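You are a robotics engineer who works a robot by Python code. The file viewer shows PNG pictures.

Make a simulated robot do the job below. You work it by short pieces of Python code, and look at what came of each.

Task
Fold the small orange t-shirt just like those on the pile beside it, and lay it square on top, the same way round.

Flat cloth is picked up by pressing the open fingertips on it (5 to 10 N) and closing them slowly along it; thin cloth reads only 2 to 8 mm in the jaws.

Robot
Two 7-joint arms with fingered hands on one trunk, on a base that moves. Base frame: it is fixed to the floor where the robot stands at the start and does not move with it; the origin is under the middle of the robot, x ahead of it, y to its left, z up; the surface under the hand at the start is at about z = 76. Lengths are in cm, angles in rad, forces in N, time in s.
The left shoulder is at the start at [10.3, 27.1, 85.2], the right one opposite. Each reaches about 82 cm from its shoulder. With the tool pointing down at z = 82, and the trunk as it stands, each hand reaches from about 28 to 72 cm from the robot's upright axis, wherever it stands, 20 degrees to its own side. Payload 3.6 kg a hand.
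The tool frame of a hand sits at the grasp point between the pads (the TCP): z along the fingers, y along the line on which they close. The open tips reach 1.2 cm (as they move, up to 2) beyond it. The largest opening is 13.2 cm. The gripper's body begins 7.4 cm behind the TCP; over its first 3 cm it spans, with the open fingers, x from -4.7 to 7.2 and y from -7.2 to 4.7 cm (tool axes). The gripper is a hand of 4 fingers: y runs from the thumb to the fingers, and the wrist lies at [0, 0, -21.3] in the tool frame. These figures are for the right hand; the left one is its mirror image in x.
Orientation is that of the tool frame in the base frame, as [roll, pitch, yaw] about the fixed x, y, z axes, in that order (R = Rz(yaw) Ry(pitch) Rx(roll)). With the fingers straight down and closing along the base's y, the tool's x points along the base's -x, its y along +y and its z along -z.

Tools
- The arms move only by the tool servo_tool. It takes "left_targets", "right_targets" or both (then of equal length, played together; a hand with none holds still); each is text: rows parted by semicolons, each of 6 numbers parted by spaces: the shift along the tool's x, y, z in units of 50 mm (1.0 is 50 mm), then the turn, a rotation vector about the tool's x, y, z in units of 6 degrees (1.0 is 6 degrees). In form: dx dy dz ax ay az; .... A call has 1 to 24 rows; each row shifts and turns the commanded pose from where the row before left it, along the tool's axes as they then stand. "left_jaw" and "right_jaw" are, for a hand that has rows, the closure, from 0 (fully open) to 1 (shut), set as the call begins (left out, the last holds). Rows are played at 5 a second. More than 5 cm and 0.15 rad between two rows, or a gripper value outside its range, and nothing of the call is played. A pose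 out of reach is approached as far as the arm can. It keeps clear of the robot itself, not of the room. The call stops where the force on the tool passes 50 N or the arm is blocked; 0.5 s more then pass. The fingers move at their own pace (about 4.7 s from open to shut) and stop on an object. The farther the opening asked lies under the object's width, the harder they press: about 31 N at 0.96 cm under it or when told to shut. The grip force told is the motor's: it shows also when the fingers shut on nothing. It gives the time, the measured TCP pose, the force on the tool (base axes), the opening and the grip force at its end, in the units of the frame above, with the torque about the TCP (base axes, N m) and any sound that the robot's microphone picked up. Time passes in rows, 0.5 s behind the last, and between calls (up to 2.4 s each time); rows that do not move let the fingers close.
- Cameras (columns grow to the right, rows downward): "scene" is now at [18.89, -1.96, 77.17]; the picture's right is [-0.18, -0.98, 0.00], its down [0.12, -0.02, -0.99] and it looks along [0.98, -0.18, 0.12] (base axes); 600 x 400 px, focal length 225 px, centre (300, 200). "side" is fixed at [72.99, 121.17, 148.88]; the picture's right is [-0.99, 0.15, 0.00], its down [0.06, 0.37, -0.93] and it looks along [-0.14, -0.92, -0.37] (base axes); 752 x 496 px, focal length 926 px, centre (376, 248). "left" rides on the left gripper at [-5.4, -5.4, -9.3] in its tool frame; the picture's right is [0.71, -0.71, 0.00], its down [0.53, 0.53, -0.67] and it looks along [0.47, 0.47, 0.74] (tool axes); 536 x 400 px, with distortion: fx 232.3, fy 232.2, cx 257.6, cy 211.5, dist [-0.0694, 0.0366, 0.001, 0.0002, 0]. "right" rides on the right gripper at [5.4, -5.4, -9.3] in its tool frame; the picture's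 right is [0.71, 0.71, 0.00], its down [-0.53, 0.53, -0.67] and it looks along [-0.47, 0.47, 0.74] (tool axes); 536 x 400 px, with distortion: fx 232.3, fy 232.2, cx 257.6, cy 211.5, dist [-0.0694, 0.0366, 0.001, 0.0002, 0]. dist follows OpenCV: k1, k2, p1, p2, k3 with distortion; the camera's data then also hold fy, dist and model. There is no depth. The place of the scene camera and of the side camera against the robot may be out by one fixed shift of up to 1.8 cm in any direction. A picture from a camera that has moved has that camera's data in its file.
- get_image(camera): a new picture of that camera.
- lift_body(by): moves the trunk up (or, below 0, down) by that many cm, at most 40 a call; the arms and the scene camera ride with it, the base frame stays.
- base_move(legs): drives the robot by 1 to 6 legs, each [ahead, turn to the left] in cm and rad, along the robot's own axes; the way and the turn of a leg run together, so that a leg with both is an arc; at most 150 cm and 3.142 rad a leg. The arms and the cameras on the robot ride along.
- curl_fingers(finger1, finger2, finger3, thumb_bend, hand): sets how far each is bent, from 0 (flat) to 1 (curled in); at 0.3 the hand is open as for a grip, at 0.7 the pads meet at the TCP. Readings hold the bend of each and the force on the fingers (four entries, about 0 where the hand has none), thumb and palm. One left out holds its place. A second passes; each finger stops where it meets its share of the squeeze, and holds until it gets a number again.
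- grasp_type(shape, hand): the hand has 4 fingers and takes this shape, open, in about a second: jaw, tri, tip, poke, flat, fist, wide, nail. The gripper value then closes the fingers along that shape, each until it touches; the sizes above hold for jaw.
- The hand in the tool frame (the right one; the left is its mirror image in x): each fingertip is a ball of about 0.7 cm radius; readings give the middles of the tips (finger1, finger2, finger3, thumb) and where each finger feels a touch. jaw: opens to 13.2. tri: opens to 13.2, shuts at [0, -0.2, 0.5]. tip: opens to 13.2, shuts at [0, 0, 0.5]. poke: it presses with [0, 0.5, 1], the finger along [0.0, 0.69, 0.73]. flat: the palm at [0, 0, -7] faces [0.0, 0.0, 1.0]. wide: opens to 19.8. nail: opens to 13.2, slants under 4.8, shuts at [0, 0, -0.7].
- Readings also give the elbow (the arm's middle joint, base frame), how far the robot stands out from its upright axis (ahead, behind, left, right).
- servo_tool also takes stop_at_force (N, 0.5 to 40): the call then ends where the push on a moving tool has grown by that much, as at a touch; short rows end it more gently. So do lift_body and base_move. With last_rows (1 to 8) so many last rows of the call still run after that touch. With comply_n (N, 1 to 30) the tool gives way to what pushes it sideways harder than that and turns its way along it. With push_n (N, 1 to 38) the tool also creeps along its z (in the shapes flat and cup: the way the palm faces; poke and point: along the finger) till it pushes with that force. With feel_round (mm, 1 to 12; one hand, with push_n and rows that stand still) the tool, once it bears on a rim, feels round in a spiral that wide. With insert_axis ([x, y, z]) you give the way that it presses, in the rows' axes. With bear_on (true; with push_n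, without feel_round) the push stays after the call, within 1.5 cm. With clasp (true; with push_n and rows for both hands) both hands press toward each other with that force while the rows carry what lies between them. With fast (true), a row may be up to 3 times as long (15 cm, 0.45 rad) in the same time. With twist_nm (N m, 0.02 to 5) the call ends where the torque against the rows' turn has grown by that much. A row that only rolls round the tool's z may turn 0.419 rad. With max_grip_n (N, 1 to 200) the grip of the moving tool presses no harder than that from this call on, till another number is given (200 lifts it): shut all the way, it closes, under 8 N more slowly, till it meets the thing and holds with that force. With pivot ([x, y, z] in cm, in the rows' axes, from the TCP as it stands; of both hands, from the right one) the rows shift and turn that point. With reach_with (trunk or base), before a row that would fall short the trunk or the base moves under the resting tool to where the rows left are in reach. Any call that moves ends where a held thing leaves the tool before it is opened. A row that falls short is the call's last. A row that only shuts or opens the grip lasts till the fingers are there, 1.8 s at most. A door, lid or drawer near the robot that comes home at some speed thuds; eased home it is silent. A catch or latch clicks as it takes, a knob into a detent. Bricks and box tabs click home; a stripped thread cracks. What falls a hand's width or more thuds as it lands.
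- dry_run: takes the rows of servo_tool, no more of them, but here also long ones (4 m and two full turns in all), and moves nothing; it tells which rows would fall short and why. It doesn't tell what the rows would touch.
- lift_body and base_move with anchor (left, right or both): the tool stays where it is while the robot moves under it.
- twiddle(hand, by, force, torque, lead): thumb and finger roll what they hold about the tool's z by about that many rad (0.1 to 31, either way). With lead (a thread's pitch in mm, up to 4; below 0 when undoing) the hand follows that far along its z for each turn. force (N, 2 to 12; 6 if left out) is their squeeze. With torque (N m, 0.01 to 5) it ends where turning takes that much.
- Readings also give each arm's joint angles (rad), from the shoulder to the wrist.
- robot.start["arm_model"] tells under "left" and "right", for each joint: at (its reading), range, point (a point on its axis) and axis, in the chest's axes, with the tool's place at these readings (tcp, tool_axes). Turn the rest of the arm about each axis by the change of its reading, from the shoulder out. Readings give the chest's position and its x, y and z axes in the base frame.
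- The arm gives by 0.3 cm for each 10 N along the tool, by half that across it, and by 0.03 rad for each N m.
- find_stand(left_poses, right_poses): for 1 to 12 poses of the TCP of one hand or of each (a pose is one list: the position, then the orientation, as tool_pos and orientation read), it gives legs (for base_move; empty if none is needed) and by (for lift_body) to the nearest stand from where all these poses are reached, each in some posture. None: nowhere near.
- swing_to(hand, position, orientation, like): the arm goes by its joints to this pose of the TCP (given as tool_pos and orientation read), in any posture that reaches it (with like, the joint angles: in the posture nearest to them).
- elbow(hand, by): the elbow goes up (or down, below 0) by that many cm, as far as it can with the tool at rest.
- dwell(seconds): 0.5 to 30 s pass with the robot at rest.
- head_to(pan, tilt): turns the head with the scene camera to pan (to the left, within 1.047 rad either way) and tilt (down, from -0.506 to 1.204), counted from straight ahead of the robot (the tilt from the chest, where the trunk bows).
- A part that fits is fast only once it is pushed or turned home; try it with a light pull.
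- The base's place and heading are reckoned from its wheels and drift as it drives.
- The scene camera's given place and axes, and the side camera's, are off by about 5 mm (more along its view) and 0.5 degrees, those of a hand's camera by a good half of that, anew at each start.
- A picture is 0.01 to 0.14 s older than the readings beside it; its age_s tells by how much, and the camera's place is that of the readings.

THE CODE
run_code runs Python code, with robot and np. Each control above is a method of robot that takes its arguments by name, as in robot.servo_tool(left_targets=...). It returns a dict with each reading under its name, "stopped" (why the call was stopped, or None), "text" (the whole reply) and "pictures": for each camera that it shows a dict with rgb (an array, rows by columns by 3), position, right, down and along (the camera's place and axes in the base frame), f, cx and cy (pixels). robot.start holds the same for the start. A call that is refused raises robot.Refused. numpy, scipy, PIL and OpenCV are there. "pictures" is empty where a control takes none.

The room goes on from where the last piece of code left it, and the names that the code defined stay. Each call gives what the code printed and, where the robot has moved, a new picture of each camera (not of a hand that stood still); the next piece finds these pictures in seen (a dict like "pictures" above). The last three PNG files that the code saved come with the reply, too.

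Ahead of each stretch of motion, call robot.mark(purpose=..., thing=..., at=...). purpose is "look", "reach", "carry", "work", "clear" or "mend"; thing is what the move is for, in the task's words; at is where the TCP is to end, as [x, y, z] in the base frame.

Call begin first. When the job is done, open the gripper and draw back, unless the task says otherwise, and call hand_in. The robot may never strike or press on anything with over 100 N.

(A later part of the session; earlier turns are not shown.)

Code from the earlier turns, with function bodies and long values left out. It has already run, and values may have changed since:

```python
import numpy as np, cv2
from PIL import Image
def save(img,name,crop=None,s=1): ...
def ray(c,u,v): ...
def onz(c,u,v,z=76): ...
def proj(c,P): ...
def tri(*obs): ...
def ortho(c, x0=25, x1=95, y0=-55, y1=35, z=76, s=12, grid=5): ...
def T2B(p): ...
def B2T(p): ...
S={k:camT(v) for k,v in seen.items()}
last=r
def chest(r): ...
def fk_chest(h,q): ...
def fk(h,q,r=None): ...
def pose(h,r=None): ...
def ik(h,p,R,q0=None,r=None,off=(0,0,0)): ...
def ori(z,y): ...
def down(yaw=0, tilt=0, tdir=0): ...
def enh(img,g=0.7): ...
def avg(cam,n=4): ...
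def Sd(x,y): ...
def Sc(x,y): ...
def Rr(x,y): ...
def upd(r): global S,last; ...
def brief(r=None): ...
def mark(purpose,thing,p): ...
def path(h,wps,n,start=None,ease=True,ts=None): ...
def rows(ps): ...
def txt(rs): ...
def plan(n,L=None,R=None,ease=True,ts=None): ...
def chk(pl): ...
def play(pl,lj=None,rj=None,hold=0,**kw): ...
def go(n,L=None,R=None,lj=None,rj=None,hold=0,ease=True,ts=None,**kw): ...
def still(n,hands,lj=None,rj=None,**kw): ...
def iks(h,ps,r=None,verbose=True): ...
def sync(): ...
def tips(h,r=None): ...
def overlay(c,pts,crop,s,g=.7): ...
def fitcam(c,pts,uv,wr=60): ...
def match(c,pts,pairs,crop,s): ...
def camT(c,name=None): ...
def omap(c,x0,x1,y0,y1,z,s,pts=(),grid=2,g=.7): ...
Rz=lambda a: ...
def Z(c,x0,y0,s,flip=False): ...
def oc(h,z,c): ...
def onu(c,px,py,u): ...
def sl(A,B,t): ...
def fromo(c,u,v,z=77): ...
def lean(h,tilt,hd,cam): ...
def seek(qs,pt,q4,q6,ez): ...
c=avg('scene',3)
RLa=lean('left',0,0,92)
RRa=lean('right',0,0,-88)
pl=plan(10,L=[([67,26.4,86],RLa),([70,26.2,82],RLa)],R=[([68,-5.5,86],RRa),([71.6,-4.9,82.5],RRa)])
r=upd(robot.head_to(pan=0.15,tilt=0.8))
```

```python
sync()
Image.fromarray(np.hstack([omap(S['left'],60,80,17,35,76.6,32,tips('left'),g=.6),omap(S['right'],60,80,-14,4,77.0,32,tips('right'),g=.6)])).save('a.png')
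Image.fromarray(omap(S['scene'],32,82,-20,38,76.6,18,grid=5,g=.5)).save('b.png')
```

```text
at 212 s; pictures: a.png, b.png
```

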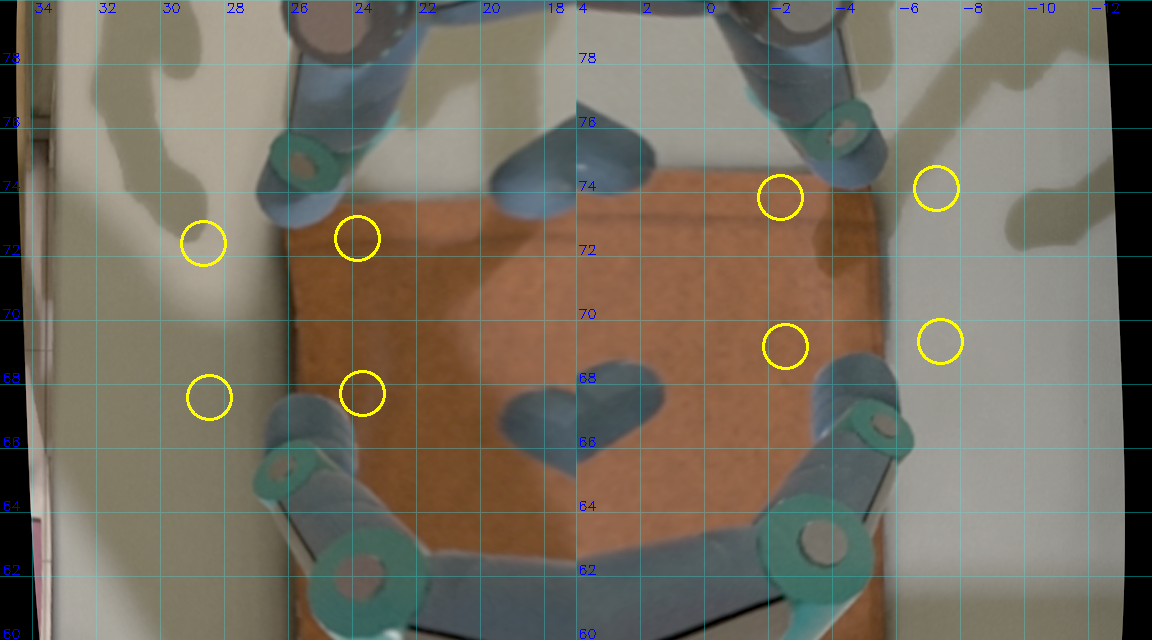

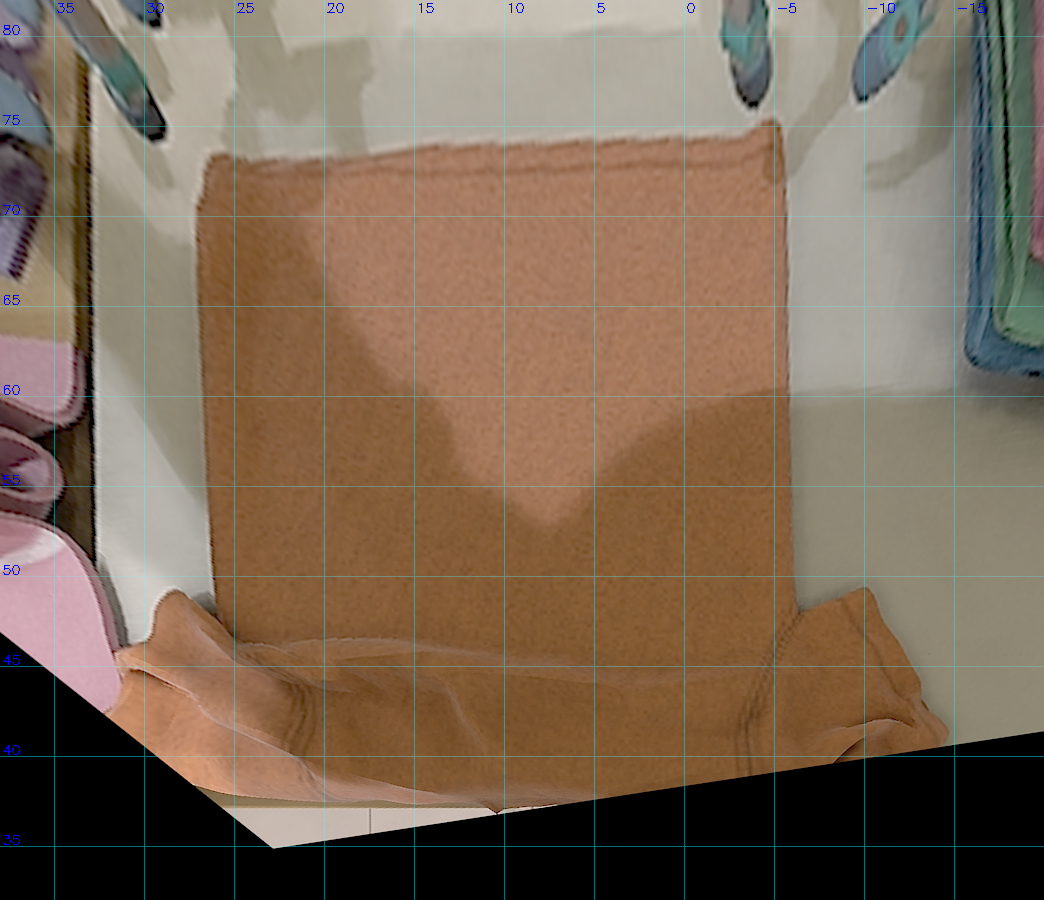

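```python
r=go(6,L=[([70.5,25.6,77.55],None)],R=[([71.4,-4.9,77.95],None)])
mark('work','pinch the hem corners of the orange t-shirt',[71.4,-3.6,77.9])
r=go(10,L=[([70.5,24.3,77.55],None)],R=[([71.4,-3.6,77.95],None)],lj=1,rj=1,push_n=6,max_grip_n=7,ease=False)
print(r['left_fingertips'],r['right_fingertips'])
```

```text
t=213.4 stopped=None
 left p=[70.51 25.55 77.59] z=[-0. -0. -1.] y=[-0.68 -0.73  0.  ] F=[-0.1 -0.1  0.1] open=5.52 grip=0.1 ff=[0.0, 0.0, 0.1, 0.1, 0.0, 0.0]
 right p=[71.41 -4.93 77.98] z=[ 0.  0. -1.] y=[-0.73  0.68  0.  ] F=[0.6 0.2 0.2] open=5.38 grip=0.1 ff=[0.1, 0.1, 0.1, 0.0, 0.0, 0.0]
t=215.9 stopped=None
 left p=[70.55 24.38 77.56] z=[ 0. -0. -1.] y=[-0.68 -0.73  0.  ] F=[-1.5  1.6  8.8] open=0.00 grip=6.3 ff=[0.0, 0.0, 0.0, 0.0, 0.0, 0.0]
 right p=[71.43 -3.59 77.92] z=[ 0.  0. -1.] y=[-0.73  0.68  0.  ] F=[ 0.5 -0.4  3.7] open=0.00 grip=7.0 ff=[0.0, 0.0, 0.0, 0.1, 0.0, 0.1]
[[-1.13, 0.02, 0.73], [0.0, 0.89, 0.57], [1.17, 0.02, 0.59], [0.05, -0.8, 0.71]] [[0.98, 0.01, 0.74], [-0.07, 1.08, 0.67], [-1.24, 0.02, 0.55], [0.02, -0.69, 0.67]]
at 216 s; pictures: scene, right, left, side
```

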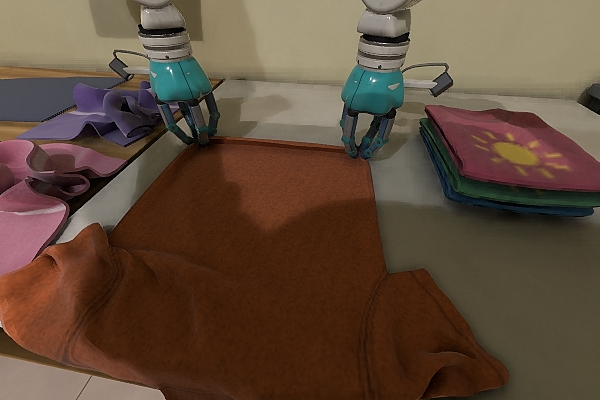

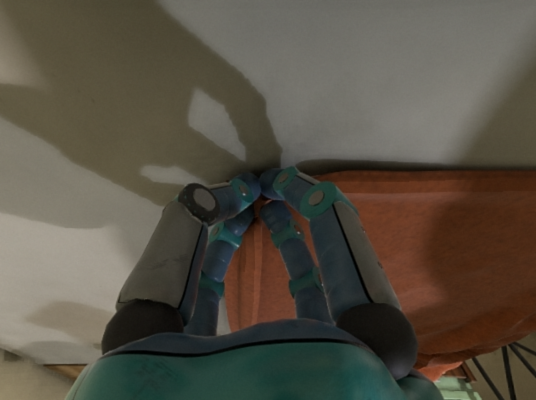

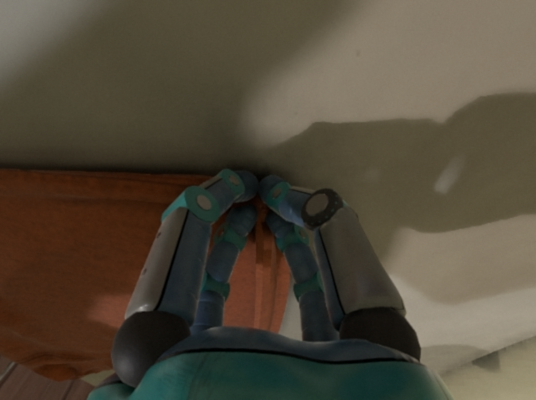

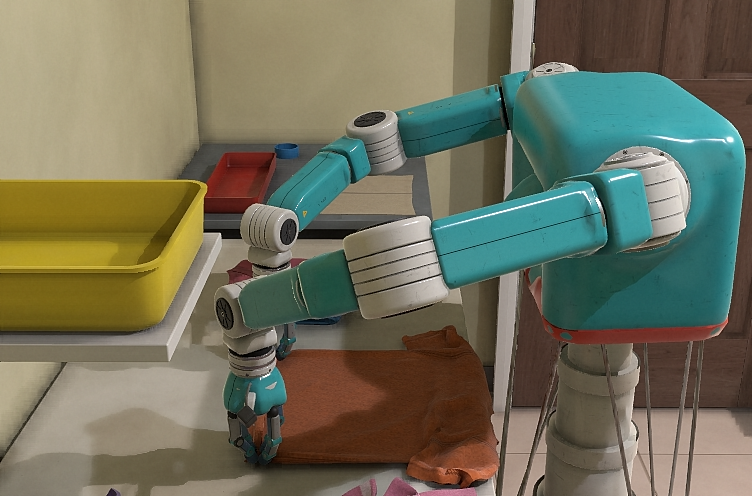

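```python
r=still(4,('left','right'),lj=1,rj=1,max_grip_n=20)
print(r['left_fingertips'],r['right_fingertips'])
mark('work','draw the orange t-shirt onto the table',[79.6,-5.6,79])
pl=plan(12,L=[([71.5,24.2,78.7],None),([79.6,22.3,78.7],lean('left',10,0,90))],R=[([72.4,-3.7,79.1],None),([79.6,-5.6,79.1],lean('right',12,20,-90))]); chk(pl)
r=play(pl)
print(r['left_fingertips'],r['right_fingertips'])
```

```text
t=217.0 stopped=None
 left p=[70.56 24.34 77.47] z=[ 0. -0. -1.] y=[-0.68 -0.73  0.  ] F=[0.4 0.4 6.7] open=0.00 grip=19.4 ff=[0.0, 0.0, 0.0, 0.0, 0.0, 0.0]
 right p=[71.45 -3.56 77.87] z=[ 0.  0. -1.] y=[-0.73  0.68  0.  ] F=[ 0.5 -0.5  4. ] open=0.00 grip=19.7 ff=[0.0, 0.0, 0.0, 0.0, 0.0, 0.0]
[[-0.95, 0.02, 0.56], [0.01, 0.79, 0.52], [1.14, 0.0, 0.64], [-0.06, -0.6, 0.72]] [[0.91, -0.03, 0.69], [0.02, 0.9, 0.42], [-0.91, 0.03, 0.52], [0.02, -0.58, 0.63]]
left n 12 max step cm 1.03 rad 0.022
right n 12 max step cm 0.94 rad 0.026
every row is in reach
left fingertips at the last pose, as now bent (base frame): [[81.5, 10.1, 77.5], [81.4, 8.9, 77.6], [82.7, 8.4, 77.8], [82.6, 9.7, 77.6]]
right fingertips at the last pose, as now bent (base frame): [[77.1, -18.7, 78.0], [77.2, -17.5, 78.3], [78.5, -17.6, 78.5], [78.1, -18.7, 78.3]]
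t=220.0 stopped=None
 left p=[79.53 22.26 78.27] z=[ 0.17  0.01 -0.99] y=[-0.7  -0.71 -0.12] F=[-0.4 -0.2 -0.6] open=0.00 grip=20.0 ff=[0.1, 0.0, 0.0, 0.0, 0.0, 0.1]
 right p=[79.53 -5.67 78.84] z=[ 0.2   0.07 -0.98] y=[-0.7   0.7  -0.09] F=[0.3 0.5 0. ] open=0.00 grip=20.2 ff=[0.1, 0.0, 0.0, 0.0, 0.0, 0.1]
[[-0.95, 0.02, 0.56], [0.01, 0.79, 0.52], [1.14, 0.0, 0.64], [-0.06, -0.6, 0.72]] [[0.91, -0.03, 0.69], [0.02, 0.9, 0.42], [-0.91, 0.03, 0.52], [0.02, -0.58, 0.63]]
at 220 s; pictures: scene, right, left, side
```

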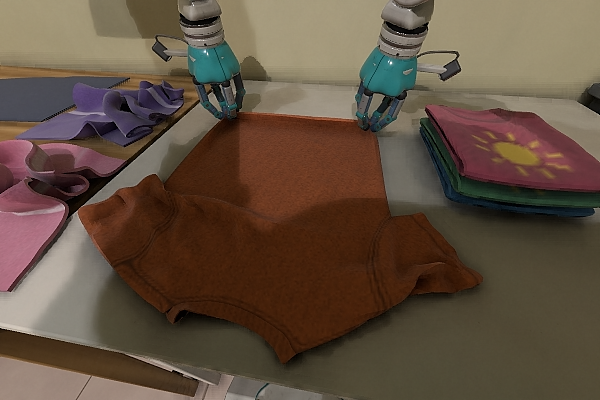

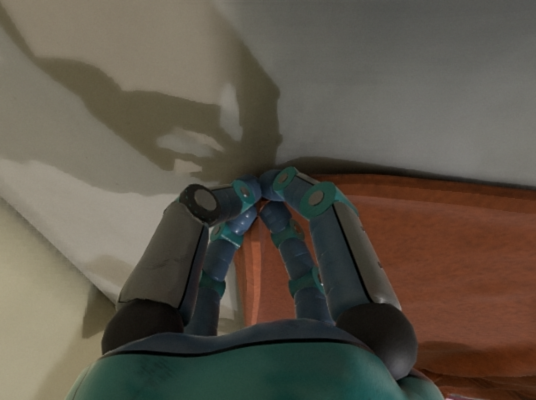

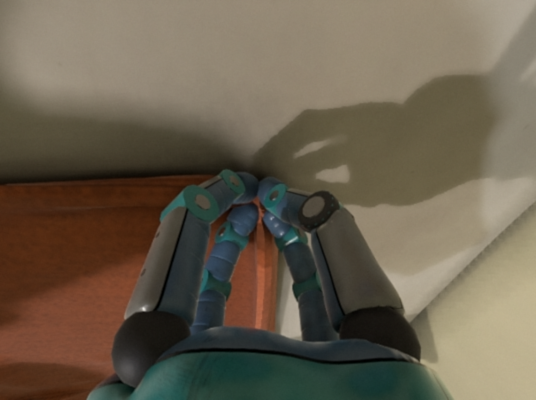

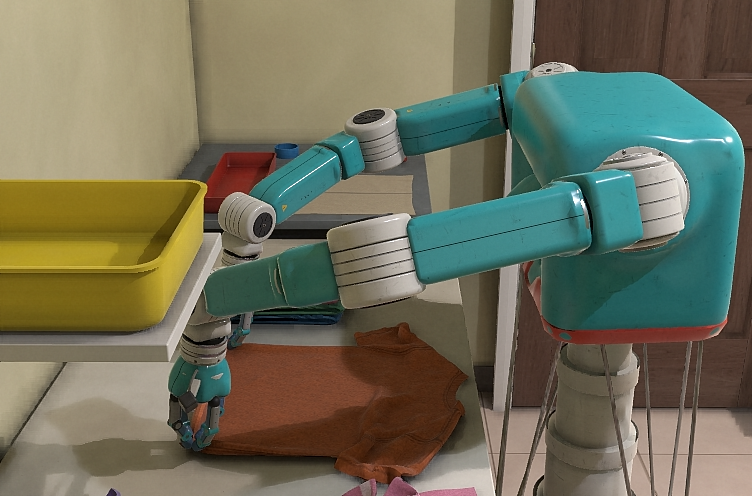

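```python
sync(); c=avg('scene',3); S['scene']=c
Image.fromarray(omap(c,36,88,-20,38,76.6,18,grid=5,g=.5)).save('a.png')
save(enh(avg('side',2)['rgb'],.6),'b.png',(160,310,480,496),4)
Image.fromarray(np.hstack([cv2.resize(enh(S[h]['rgb'],.55)[140:340,160:360],None,fx=3,fy=3,interpolation=cv2.INTER_CUBIC) for h in ('left','right')])).save('c.png')
for h in ('left','right'): print(h,B2T(last[h+'_elbow']).round(1),last[h+'_joint angles'])
```

```text
left [ 54.4  38.1 110.7] [1.41, 0.651, -1.641, 1.138, -1.602, 1.042, 1.6]
right [ 55.  -26.6 106.9] [1.367, 0.333, -1.389, 0.939, -1.794, 1.155, 1.686]
at 220 s; pictures: a.png, b.png, c.png
```

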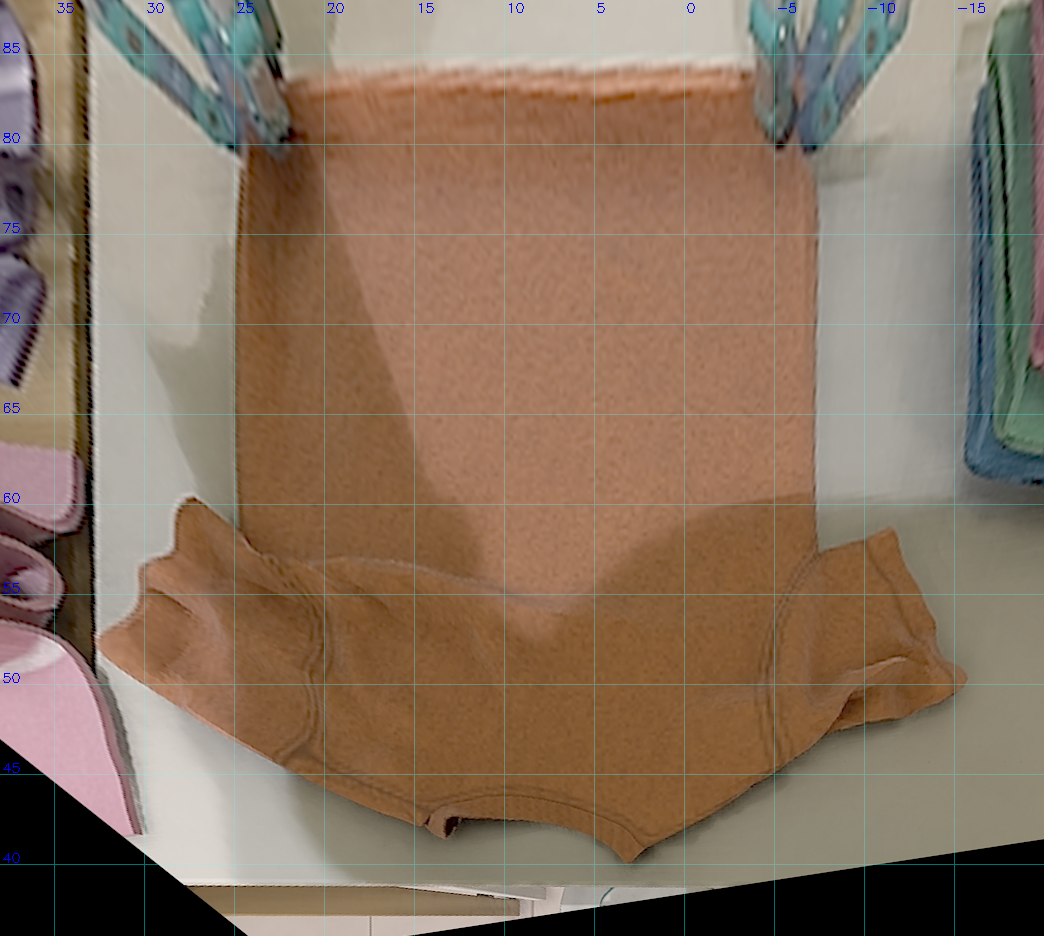

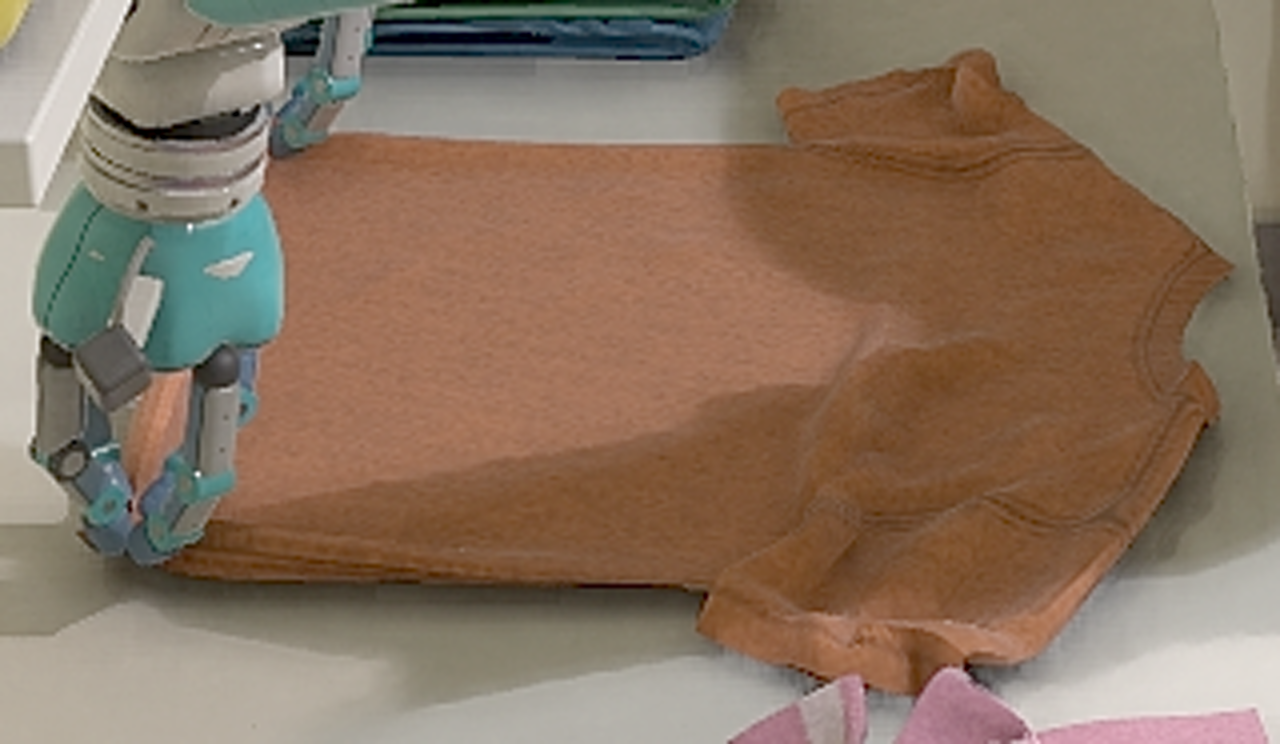

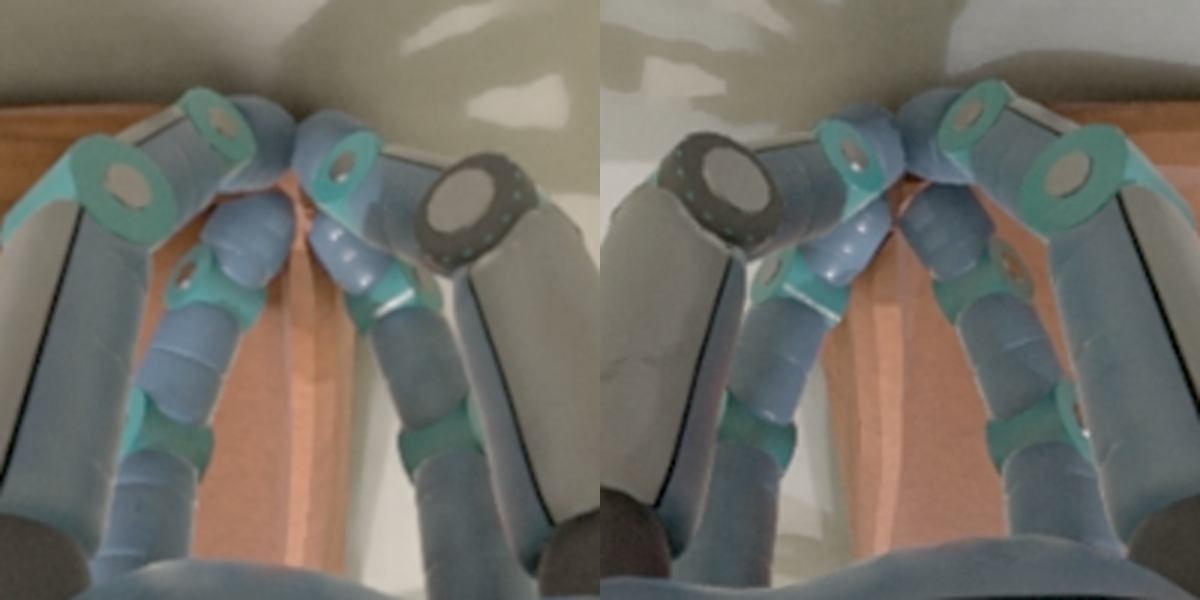

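```python
mark('clear','hem of the orange t-shirt',[76,-5,86])
r=go(3,L=[([79.9,22.5,78.1],None)],R=[([79.9,-5.7,78.7],None)],lj=0.66,rj=0.66,hold=1)
pl=plan(24,L=[([79.3,22.5,81.5],None),([68,24,88],down(60)),([55,28,85],down(-20))],R=[([79.3,-5.5,82],None),([68,-6,89],down(120)),([54.5,-11.5,85.5],down(200))],ts=[0,.1,.55,1],ease=False); chk(pl)
iks('left',pl['left'][::2]);iks('right',pl['right'][::2])
```

```text
t=221.2 stopped=None
 left p=[79.9  22.52 78.08] z=[ 0.17  0.01 -0.99] y=[-0.7  -0.71 -0.12] F=[-0.6  0.4 -0.5] open=4.61 grip=0.1 ff=[0.1, 0.1, 0.0, 0.0, 0.0, 0.0]
 right p=[79.92 -5.69 78.72] z=[ 0.2   0.07 -0.98] y=[-0.7   0.7  -0.09] F=[ 0.5 -0.1 -0.3] open=4.51 grip=0.1 ff=[0.0, 0.0, 0.0, 0.1, 0.1, 0.1]
left n 24 max step cm 1.61 rad 0.129
right n 24 max step cm 1.71 rad 0.129
every row is in reach
left fingertips at the last pose, as now bent (base frame): [[61.4, 17.5, 84.4], [60.2, 21.6, 84.4], [56.2, 20.4, 84.4], [57.3, 16.4, 84.4]]
right fingertips at the last pose, as now bent (base frame): [[54.9, -19.3, 84.9], [52.5, -22.7, 85.0], [49.1, -20.4, 85.0], [51.4, -16.9, 85.0]]
left max err 0.00 q end [ 1.45  1.26 -1.66  2.24 -1.7   1.17 -0.63]
right max err 0.00 q end [ 1.41  0.8  -1.45  2.13 -1.72  1.38 -0.3 ]
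at 221 s; pictures: scene, right, left, side
```

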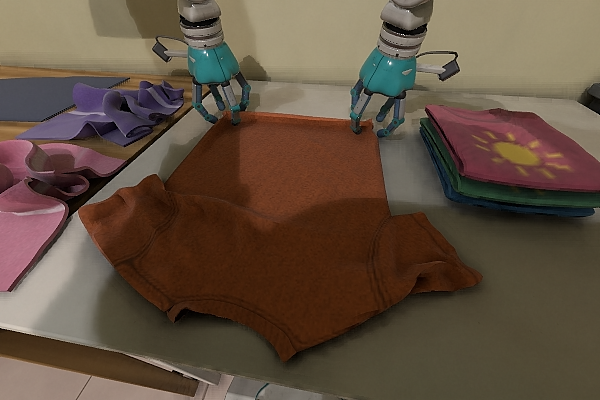

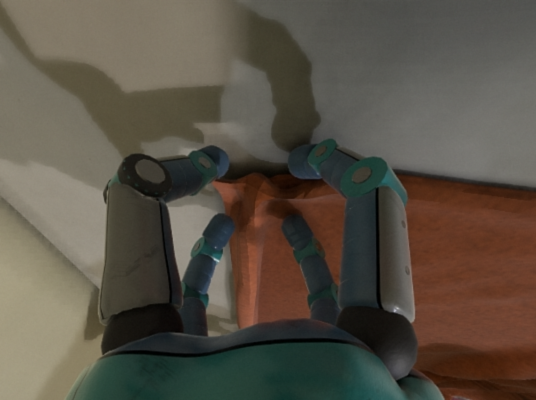

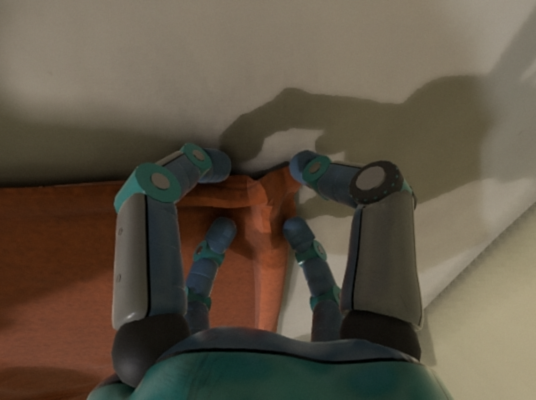

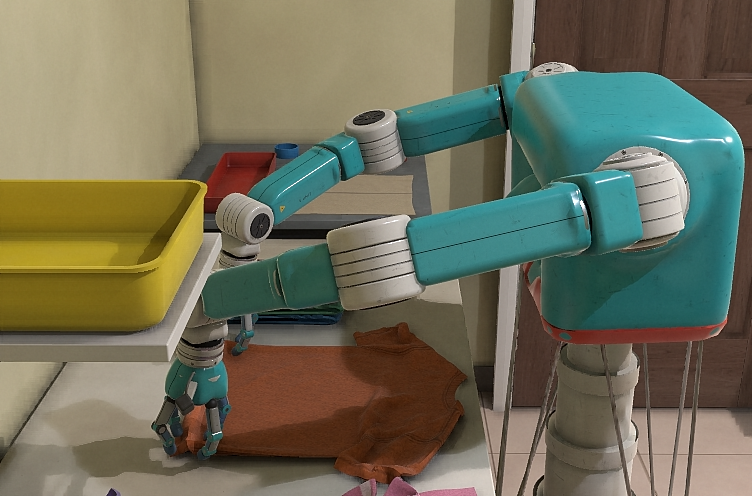

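```python
mark('reach','cuffs of the orange t-shirt',[54.5,-11.5,85.5])
r=play(pl)
r=upd(robot.grasp_type(shape='tip',hand='left')); r=upd(robot.grasp_type(shape='tip',hand='right'))
print(r['left_fingertips'],r['right_fingertips'])
for h in ('left','right'): print(h,B2T(last[h+'_elbow']).round(1),last[h+'_joint angles'])
```

```text
t=226.6 stopped=None
 left p=[54.98 28.09 84.96] z=[ 0. -0. -1.] y=[ 0.34  0.94 -0.  ] F=[-0.4  0.4 -0.5] open=4.56 grip=0.0 ff=[0.0, 0.1, 0.0, 0.1, 0.1, 0.0]
 right p=[ 54.48 -11.4   85.52] z=[-0. -0. -1.] y=[ 0.34 -0.94  0.  ] F=[ 0.4  0.5 -0.1] open=4.49 grip=0.0 ff=[0.0, 0.0, 0.1, 0.1, 0.0, 0.1]
[[-9.57, 0.06, -0.97], [0.04, 7.22, 0.6], [9.55, 0.0, -0.85], [0.04, -7.34, 0.5]] [[9.18, -0.03, -0.42], [-0.02, 7.12, 0.65], [-9.0, 0.0, -0.42], [-0.03, -7.11, 0.47]]
left [ 44.8  52.8 117.9] [1.435, 1.264, -1.646, 2.25, -1.703, 1.173, -0.632]
right [ 52.9 -39.7 112.7] [1.403, 0.798, -1.449, 2.126, -1.723, 1.389, -0.293]
at 228 s; pictures: scene, right, left, side
```

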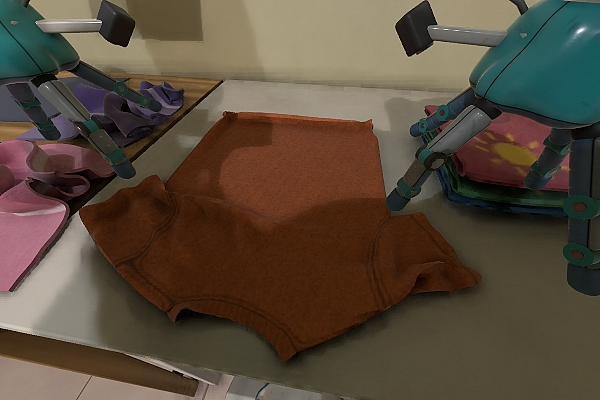

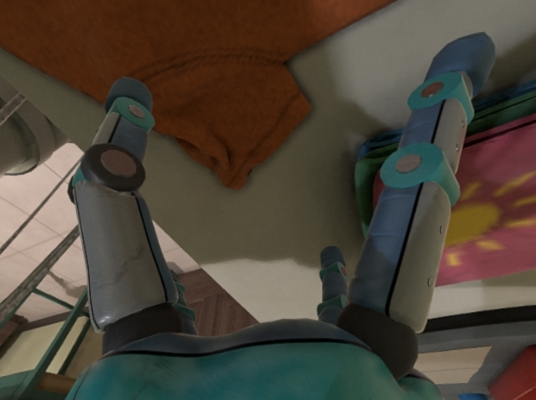

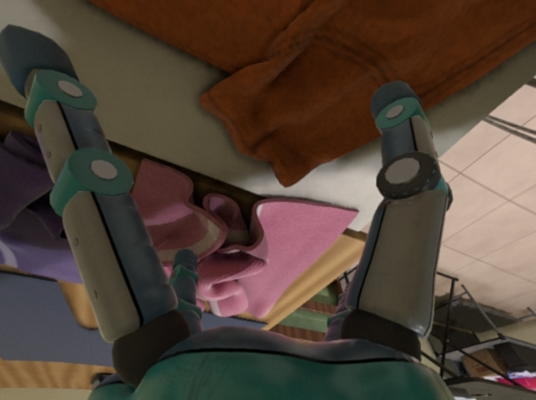

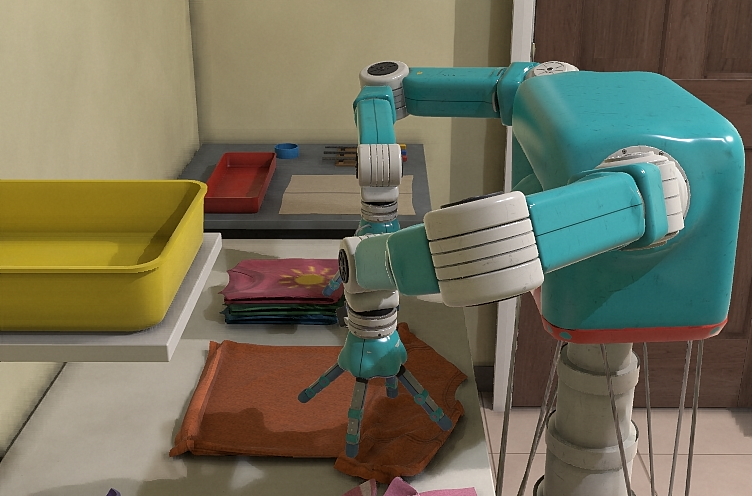

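```python
sync()
Image.fromarray(np.hstack([omap(S['left'],44,66,18,38,76.8,28,g=.55),omap(S['right'],44,66,-20,0,77.2,28,g=.55)])).save('a.png')
Image.fromarray(omap(S['scene'],36,88,-20,38,76.6,18,grid=5,g=.5)).save('b.png')
```

```text
at 228 s; pictures: a.png, b.png
```

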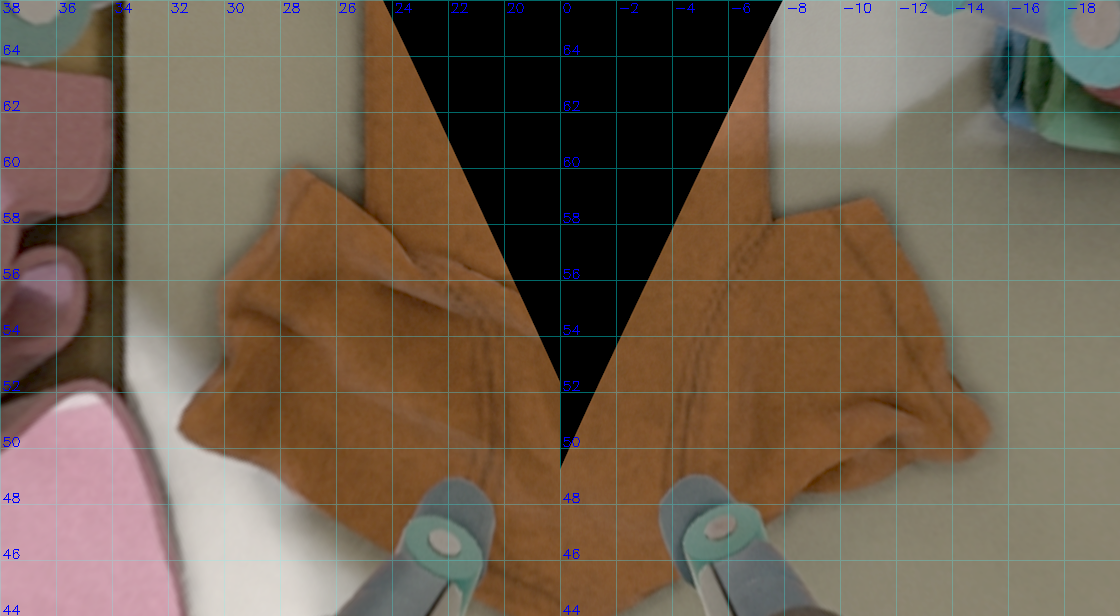

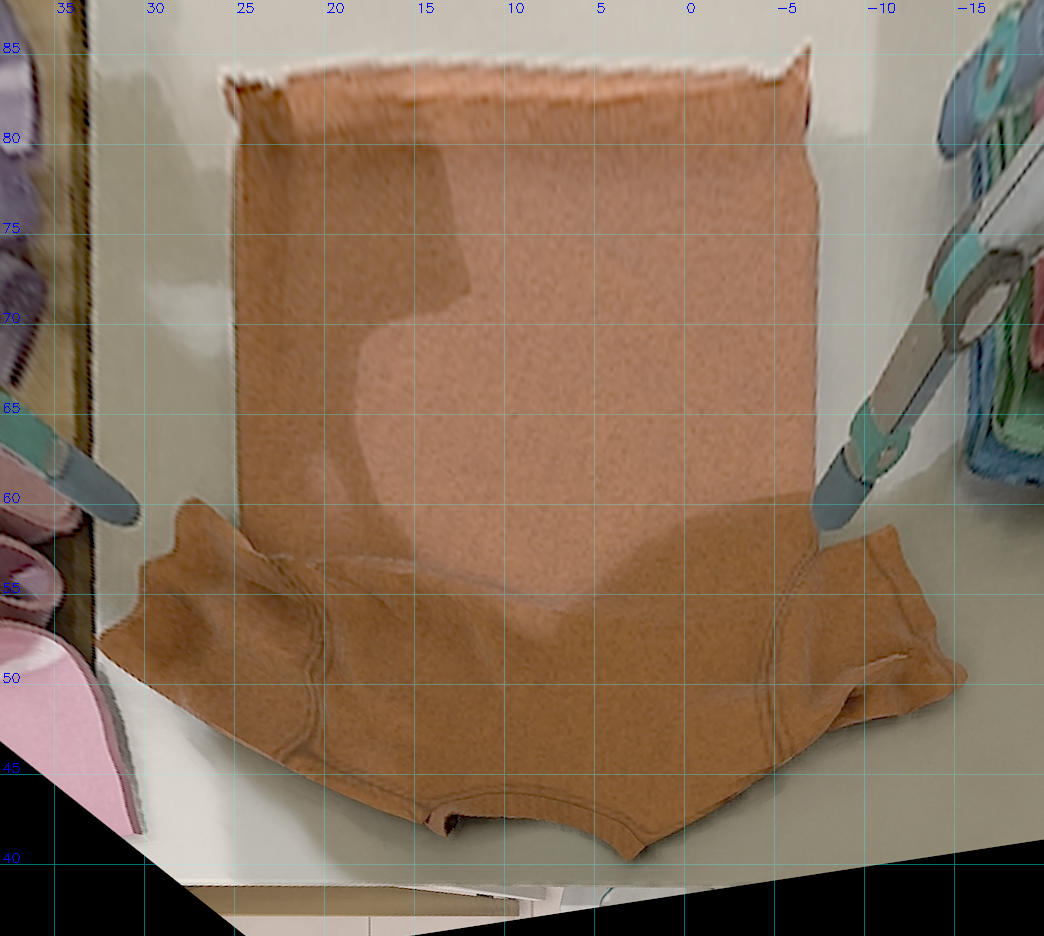

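```python
r=go(11,L=[([54.0,28.2,81.5],None),([53.95,28.35,77.6],None)],R=[([54.1,-11.6,82],None),([54.05,-11.6,78.0],None)],lj=0.71,rj=0.71,ts=[0,.65,1],hold=1)
print(tips('left').round(1),tips('right').round(1))
mark('work','pinch both cuffs of the orange t-shirt',[54.05,-11.6,77.9])
r=still(10,('left','right'),lj=1,rj=1,push_n=5,max_grip_n=7)
print(r['left_fingertips'],r['right_fingertips'])
```

```text
t=231.1 stopped=None
 left p=[53.98 28.37 77.54] z=[ 0. -0. -1.] y=[ 0.34  0.94 -0.  ] F=[-0.5  0.   0.6] open=3.84 grip=0.1 ff=[0.0, 0.0, 0.0, 0.0, 0.0, 0.0]
 right p=[ 54.08 -11.55  77.93] z=[-0. -0. -1.] y=[ 0.33 -0.94  0.  ] F=[ 0.7  0.3 -0.2] open=3.77 grip=0.0 ff=[0.0, 0.0, 0.0, 0.1, 0.0, 0.2]
[[63.  25.1 78.5]
 [54.9 30.8 77.1]
 [45.2 31.6 78.3]
 [53.1 26.  77.1]] [[ 62.8  -8.4  78.6]
 [ 55.  -13.9  77.5]
 [ 45.  -14.8  78.8]
 [ 53.1  -9.1  77.3]]
t=234.9 stopped=None
 left p=[53.93 28.29 77.51] z=[ 0.01 -0.01 -1.  ] y=[ 0.35  0.94 -0.  ] F=[ 0.1 -0.8  4.7] open=0.00 grip=7.2 ff=[0.1, 3.6, 0.0, 0.0, 0.0, 0.0]
 right p=[ 54.01 -11.48  77.77] z=[ 0. -0. -1.] y=[ 0.33 -0.94  0.  ] F=[0.5 1.  5. ] open=0.00 grip=6.7 ff=[0.0, 0.1, 0.0, 0.0, 0.0, 0.0]
[[-7.48, -0.04, 0.37], [-0.01, 0.83, 0.7], [8.0, 0.0, 0.31], [0.0, -0.69, 0.54]] [[8.12, 0.05, 0.21], [-0.03, 0.98, 0.67], [-7.5, -0.01, 0.41], [0.0, -0.37, 0.62]]
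at 235 s; pictures: scene, right, left, side
```

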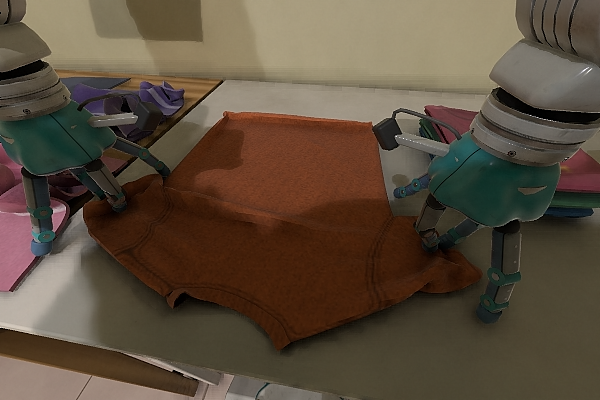

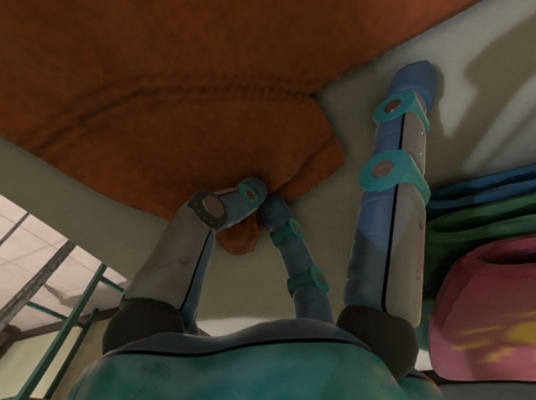

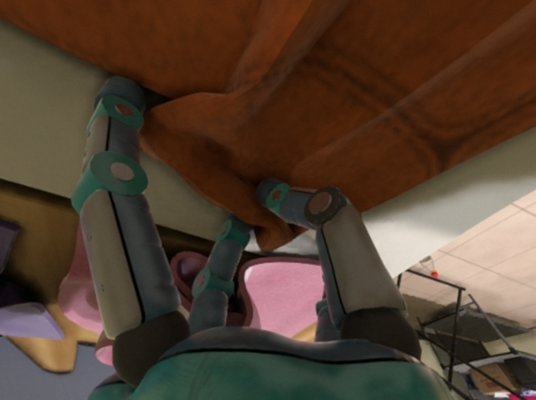

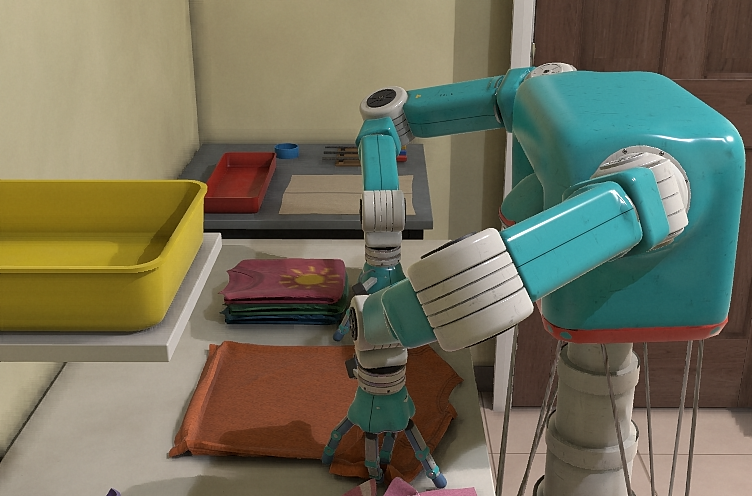

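```python
r=still(3,('left','right'),lj=1,rj=1,max_grip_n=20)
print(r['left_fingertips'],r['right_fingertips'])
def dn(yaw,tilt=0,tdir=0): return down(yaw,tilt,tdir)
mark('work','fold the left side of the orange t-shirt in',[54,25.5,83])
pl=plan(8,L=[([54,27.8,80],None),([54,25.5,83],dn(-12,4,90))],R=[([54,-11.3,79.2],None),([54,-11,79.6],dn(200,22,110))]); chk(pl)
r=play(pl,hold=2)
```

```text
t=236.0 stopped=None
 left p=[53.92 28.29 77.51] z=[ 0.   -0.01 -1.  ] y=[ 0.35  0.94 -0.  ] F=[-0.1 -1.1  4.5] open=0.00 grip=20.5 ff=[0.0, 4.1, 0.1, 0.0, 0.0, 0.0]
 right p=[ 54.01 -11.5   77.75] z=[ 0. -0. -1.] y=[ 0.33 -0.94  0.  ] F=[0.7 0.9 4.6] open=0.00 grip=19.7 ff=[0.0, 0.0, 0.0, 0.0, 0.1, 0.0]
[[-7.5, 0.03, 0.46], [-0.01, 0.83, 0.7], [8.47, 0.07, -0.01], [-0.03, -0.61, 0.55]] [[8.36, 0.01, 0.02], [-0.03, 0.98, 0.67], [-7.59, 0.03, 0.4], [0.07, -0.28, 0.59]]
left n 8 max step cm 0.97 rad 0.037
right n 8 max step cm 1.38 rad 0.067
every row is in reach
left fingertips at the last pose, as now bent (base frame): [[64.5, 14.0, 82.1], [57.7, 17.5, 82.0], [49.5, 19.7, 82.8], [57.2, 16.1, 82.1]]
right fingertips at the last pose, as now bent (base frame): [[59.8, -17.9, 79.4], [51.7, -20.2, 78.4], [44.1, -20.8, 79.1], [51.5, -19.0, 79.0]]
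t=238.5 stopped=None
 left p=[54.04 25.6  82.67] z=[-0.01  0.07 -1.  ] y=[0.21 0.97 0.07] F=[-0.3  0.1 -0.8] open=0.00 grip=19.7 ff=[0.1, 0.0, 0.1, 0.0, 0.0, 0.0]
 right p=[ 54.07 -11.08  79.39] z=[-0.13  0.36 -0.93] y=[ 0.32 -0.87 -0.38] F=[ 0.9  0.2 -0.3] open=0.00 grip=19.9 ff=[0.1, 0.0, 0.0, 0.0, 0.0, 0.0]
at 239 s; pictures: scene, right, left, side
```

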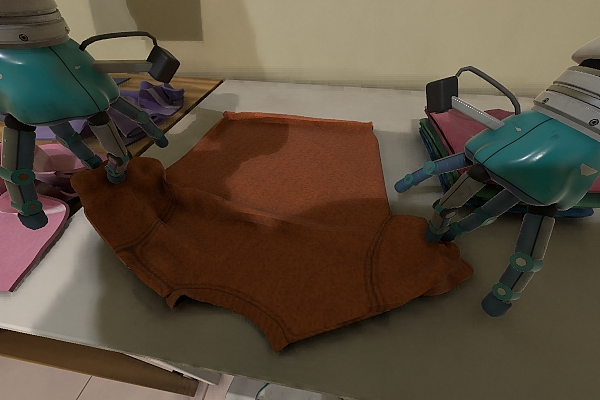

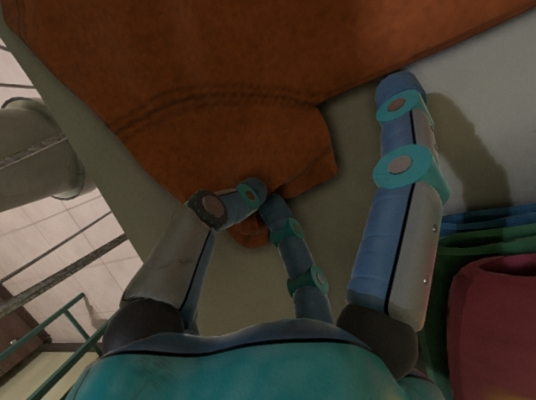

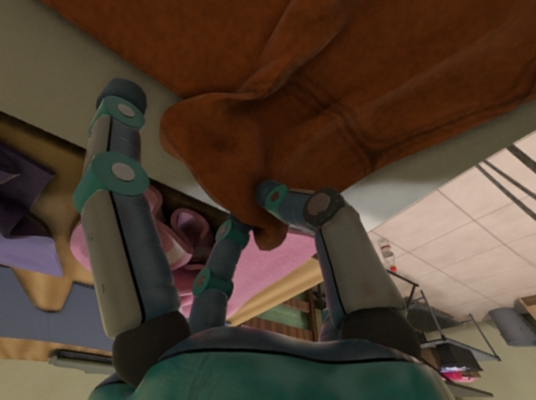

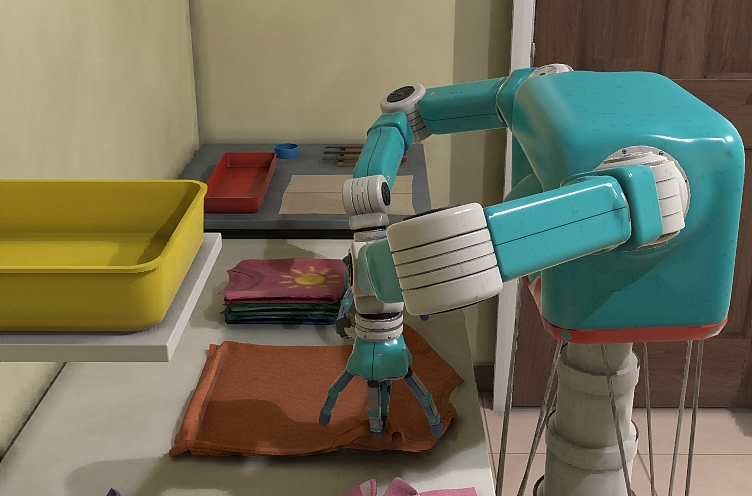

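```python
mark('work','fold the left side of the orange t-shirt in',[54.3,9.3,81])
pl=plan(14,L=[([54,22,85.3],dn(-5,10,90)),([54,17,86.2],dn(3,17,92)),([54.2,12.3,84.4],dn(11,22,98)),([54.3,9.3,81],dn(16,25,104))]); chk(pl)
r=play(pl)
for h in ('left','right'): print(h,B2T(last[h+'_elbow']).round(1),last[h+'_joint angles'])
```

```text
left n 14 max step cm 1.78 rad 0.058
every row is in reach
left fingertips at the last pose, as now bent (base frame): [[62.5, 1.6, 80.8], [55.0, 1.5, 80.7], [47.7, -0.2, 80.5], [55.2, 0.2, 80.3]]
t=241.8 stopped=None
 left p=[54.27  9.29 80.91] z=[-0.1   0.41 -0.91] y=[-0.26  0.87  0.42] F=[-0.2  0.4 -0.5] open=0.00 grip=20.6 ff=[0.0, 0.0, 0.0, 0.0, 0.0, 0.0]
 right p=[ 54.05 -11.07  79.39] z=[-0.13  0.36 -0.93] y=[ 0.32 -0.87 -0.38] F=[ 0.9  0.2 -0.4] open=0.00 grip=19.7 ff=[0.0, 0.1, 0.1, 0.1, 0.1, 0.0]
left [ 55.9  27.3 111.5] [1.543, 0.33, -1.662, 1.667, -1.531, 1.599, 0.349]
right [ 48.6 -45.3 106.8] [1.129, 0.934, -1.405, 2.051, -1.681, 1.014, -0.635]
at 242 s; pictures: scene, left, side
```

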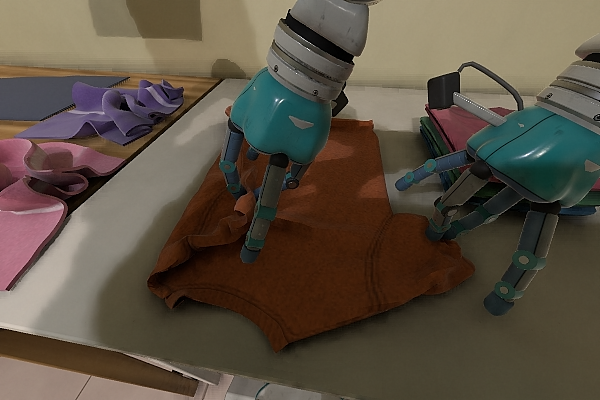

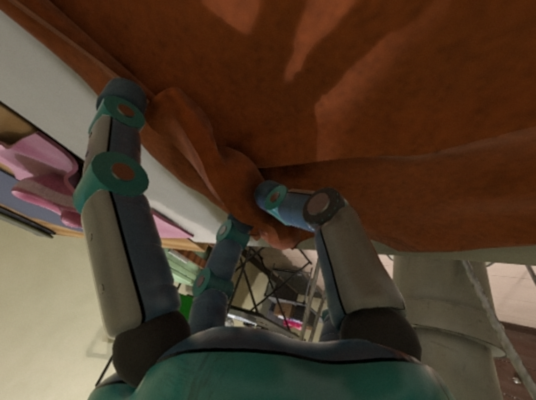

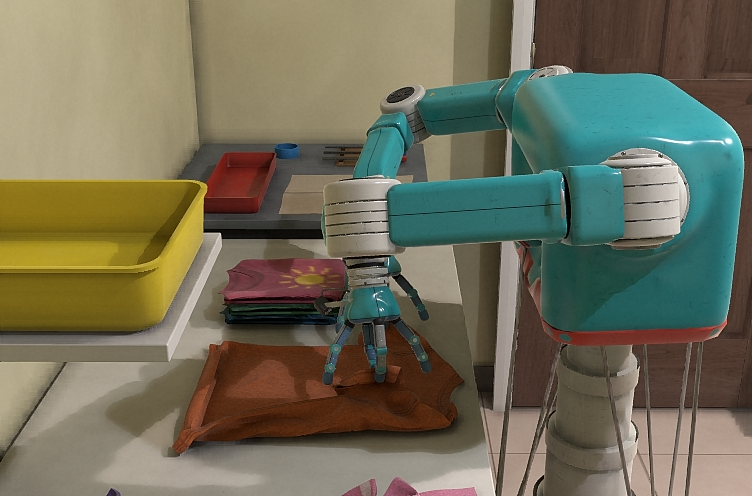

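```python
def look(z=76.9,crop=(150,310,480,480)):
    S['scene']=avg('scene',3); S['side']=avg('side',2)
    im=omap(S['scene'],36,88,-20,32,z,18,grid=5,g=.5)
    Image.fromarray(im).save('a.png')
    save(enh(S['side']['rgb'],.6),'b.png',crop,4)
    Image.fromarray(omap(S['side'],36,88,-20,32,z,18,grid=5,g=.6)).save('c.png')
look()
```

```text
at 242 s; pictures: a.png, b.png, c.png
```

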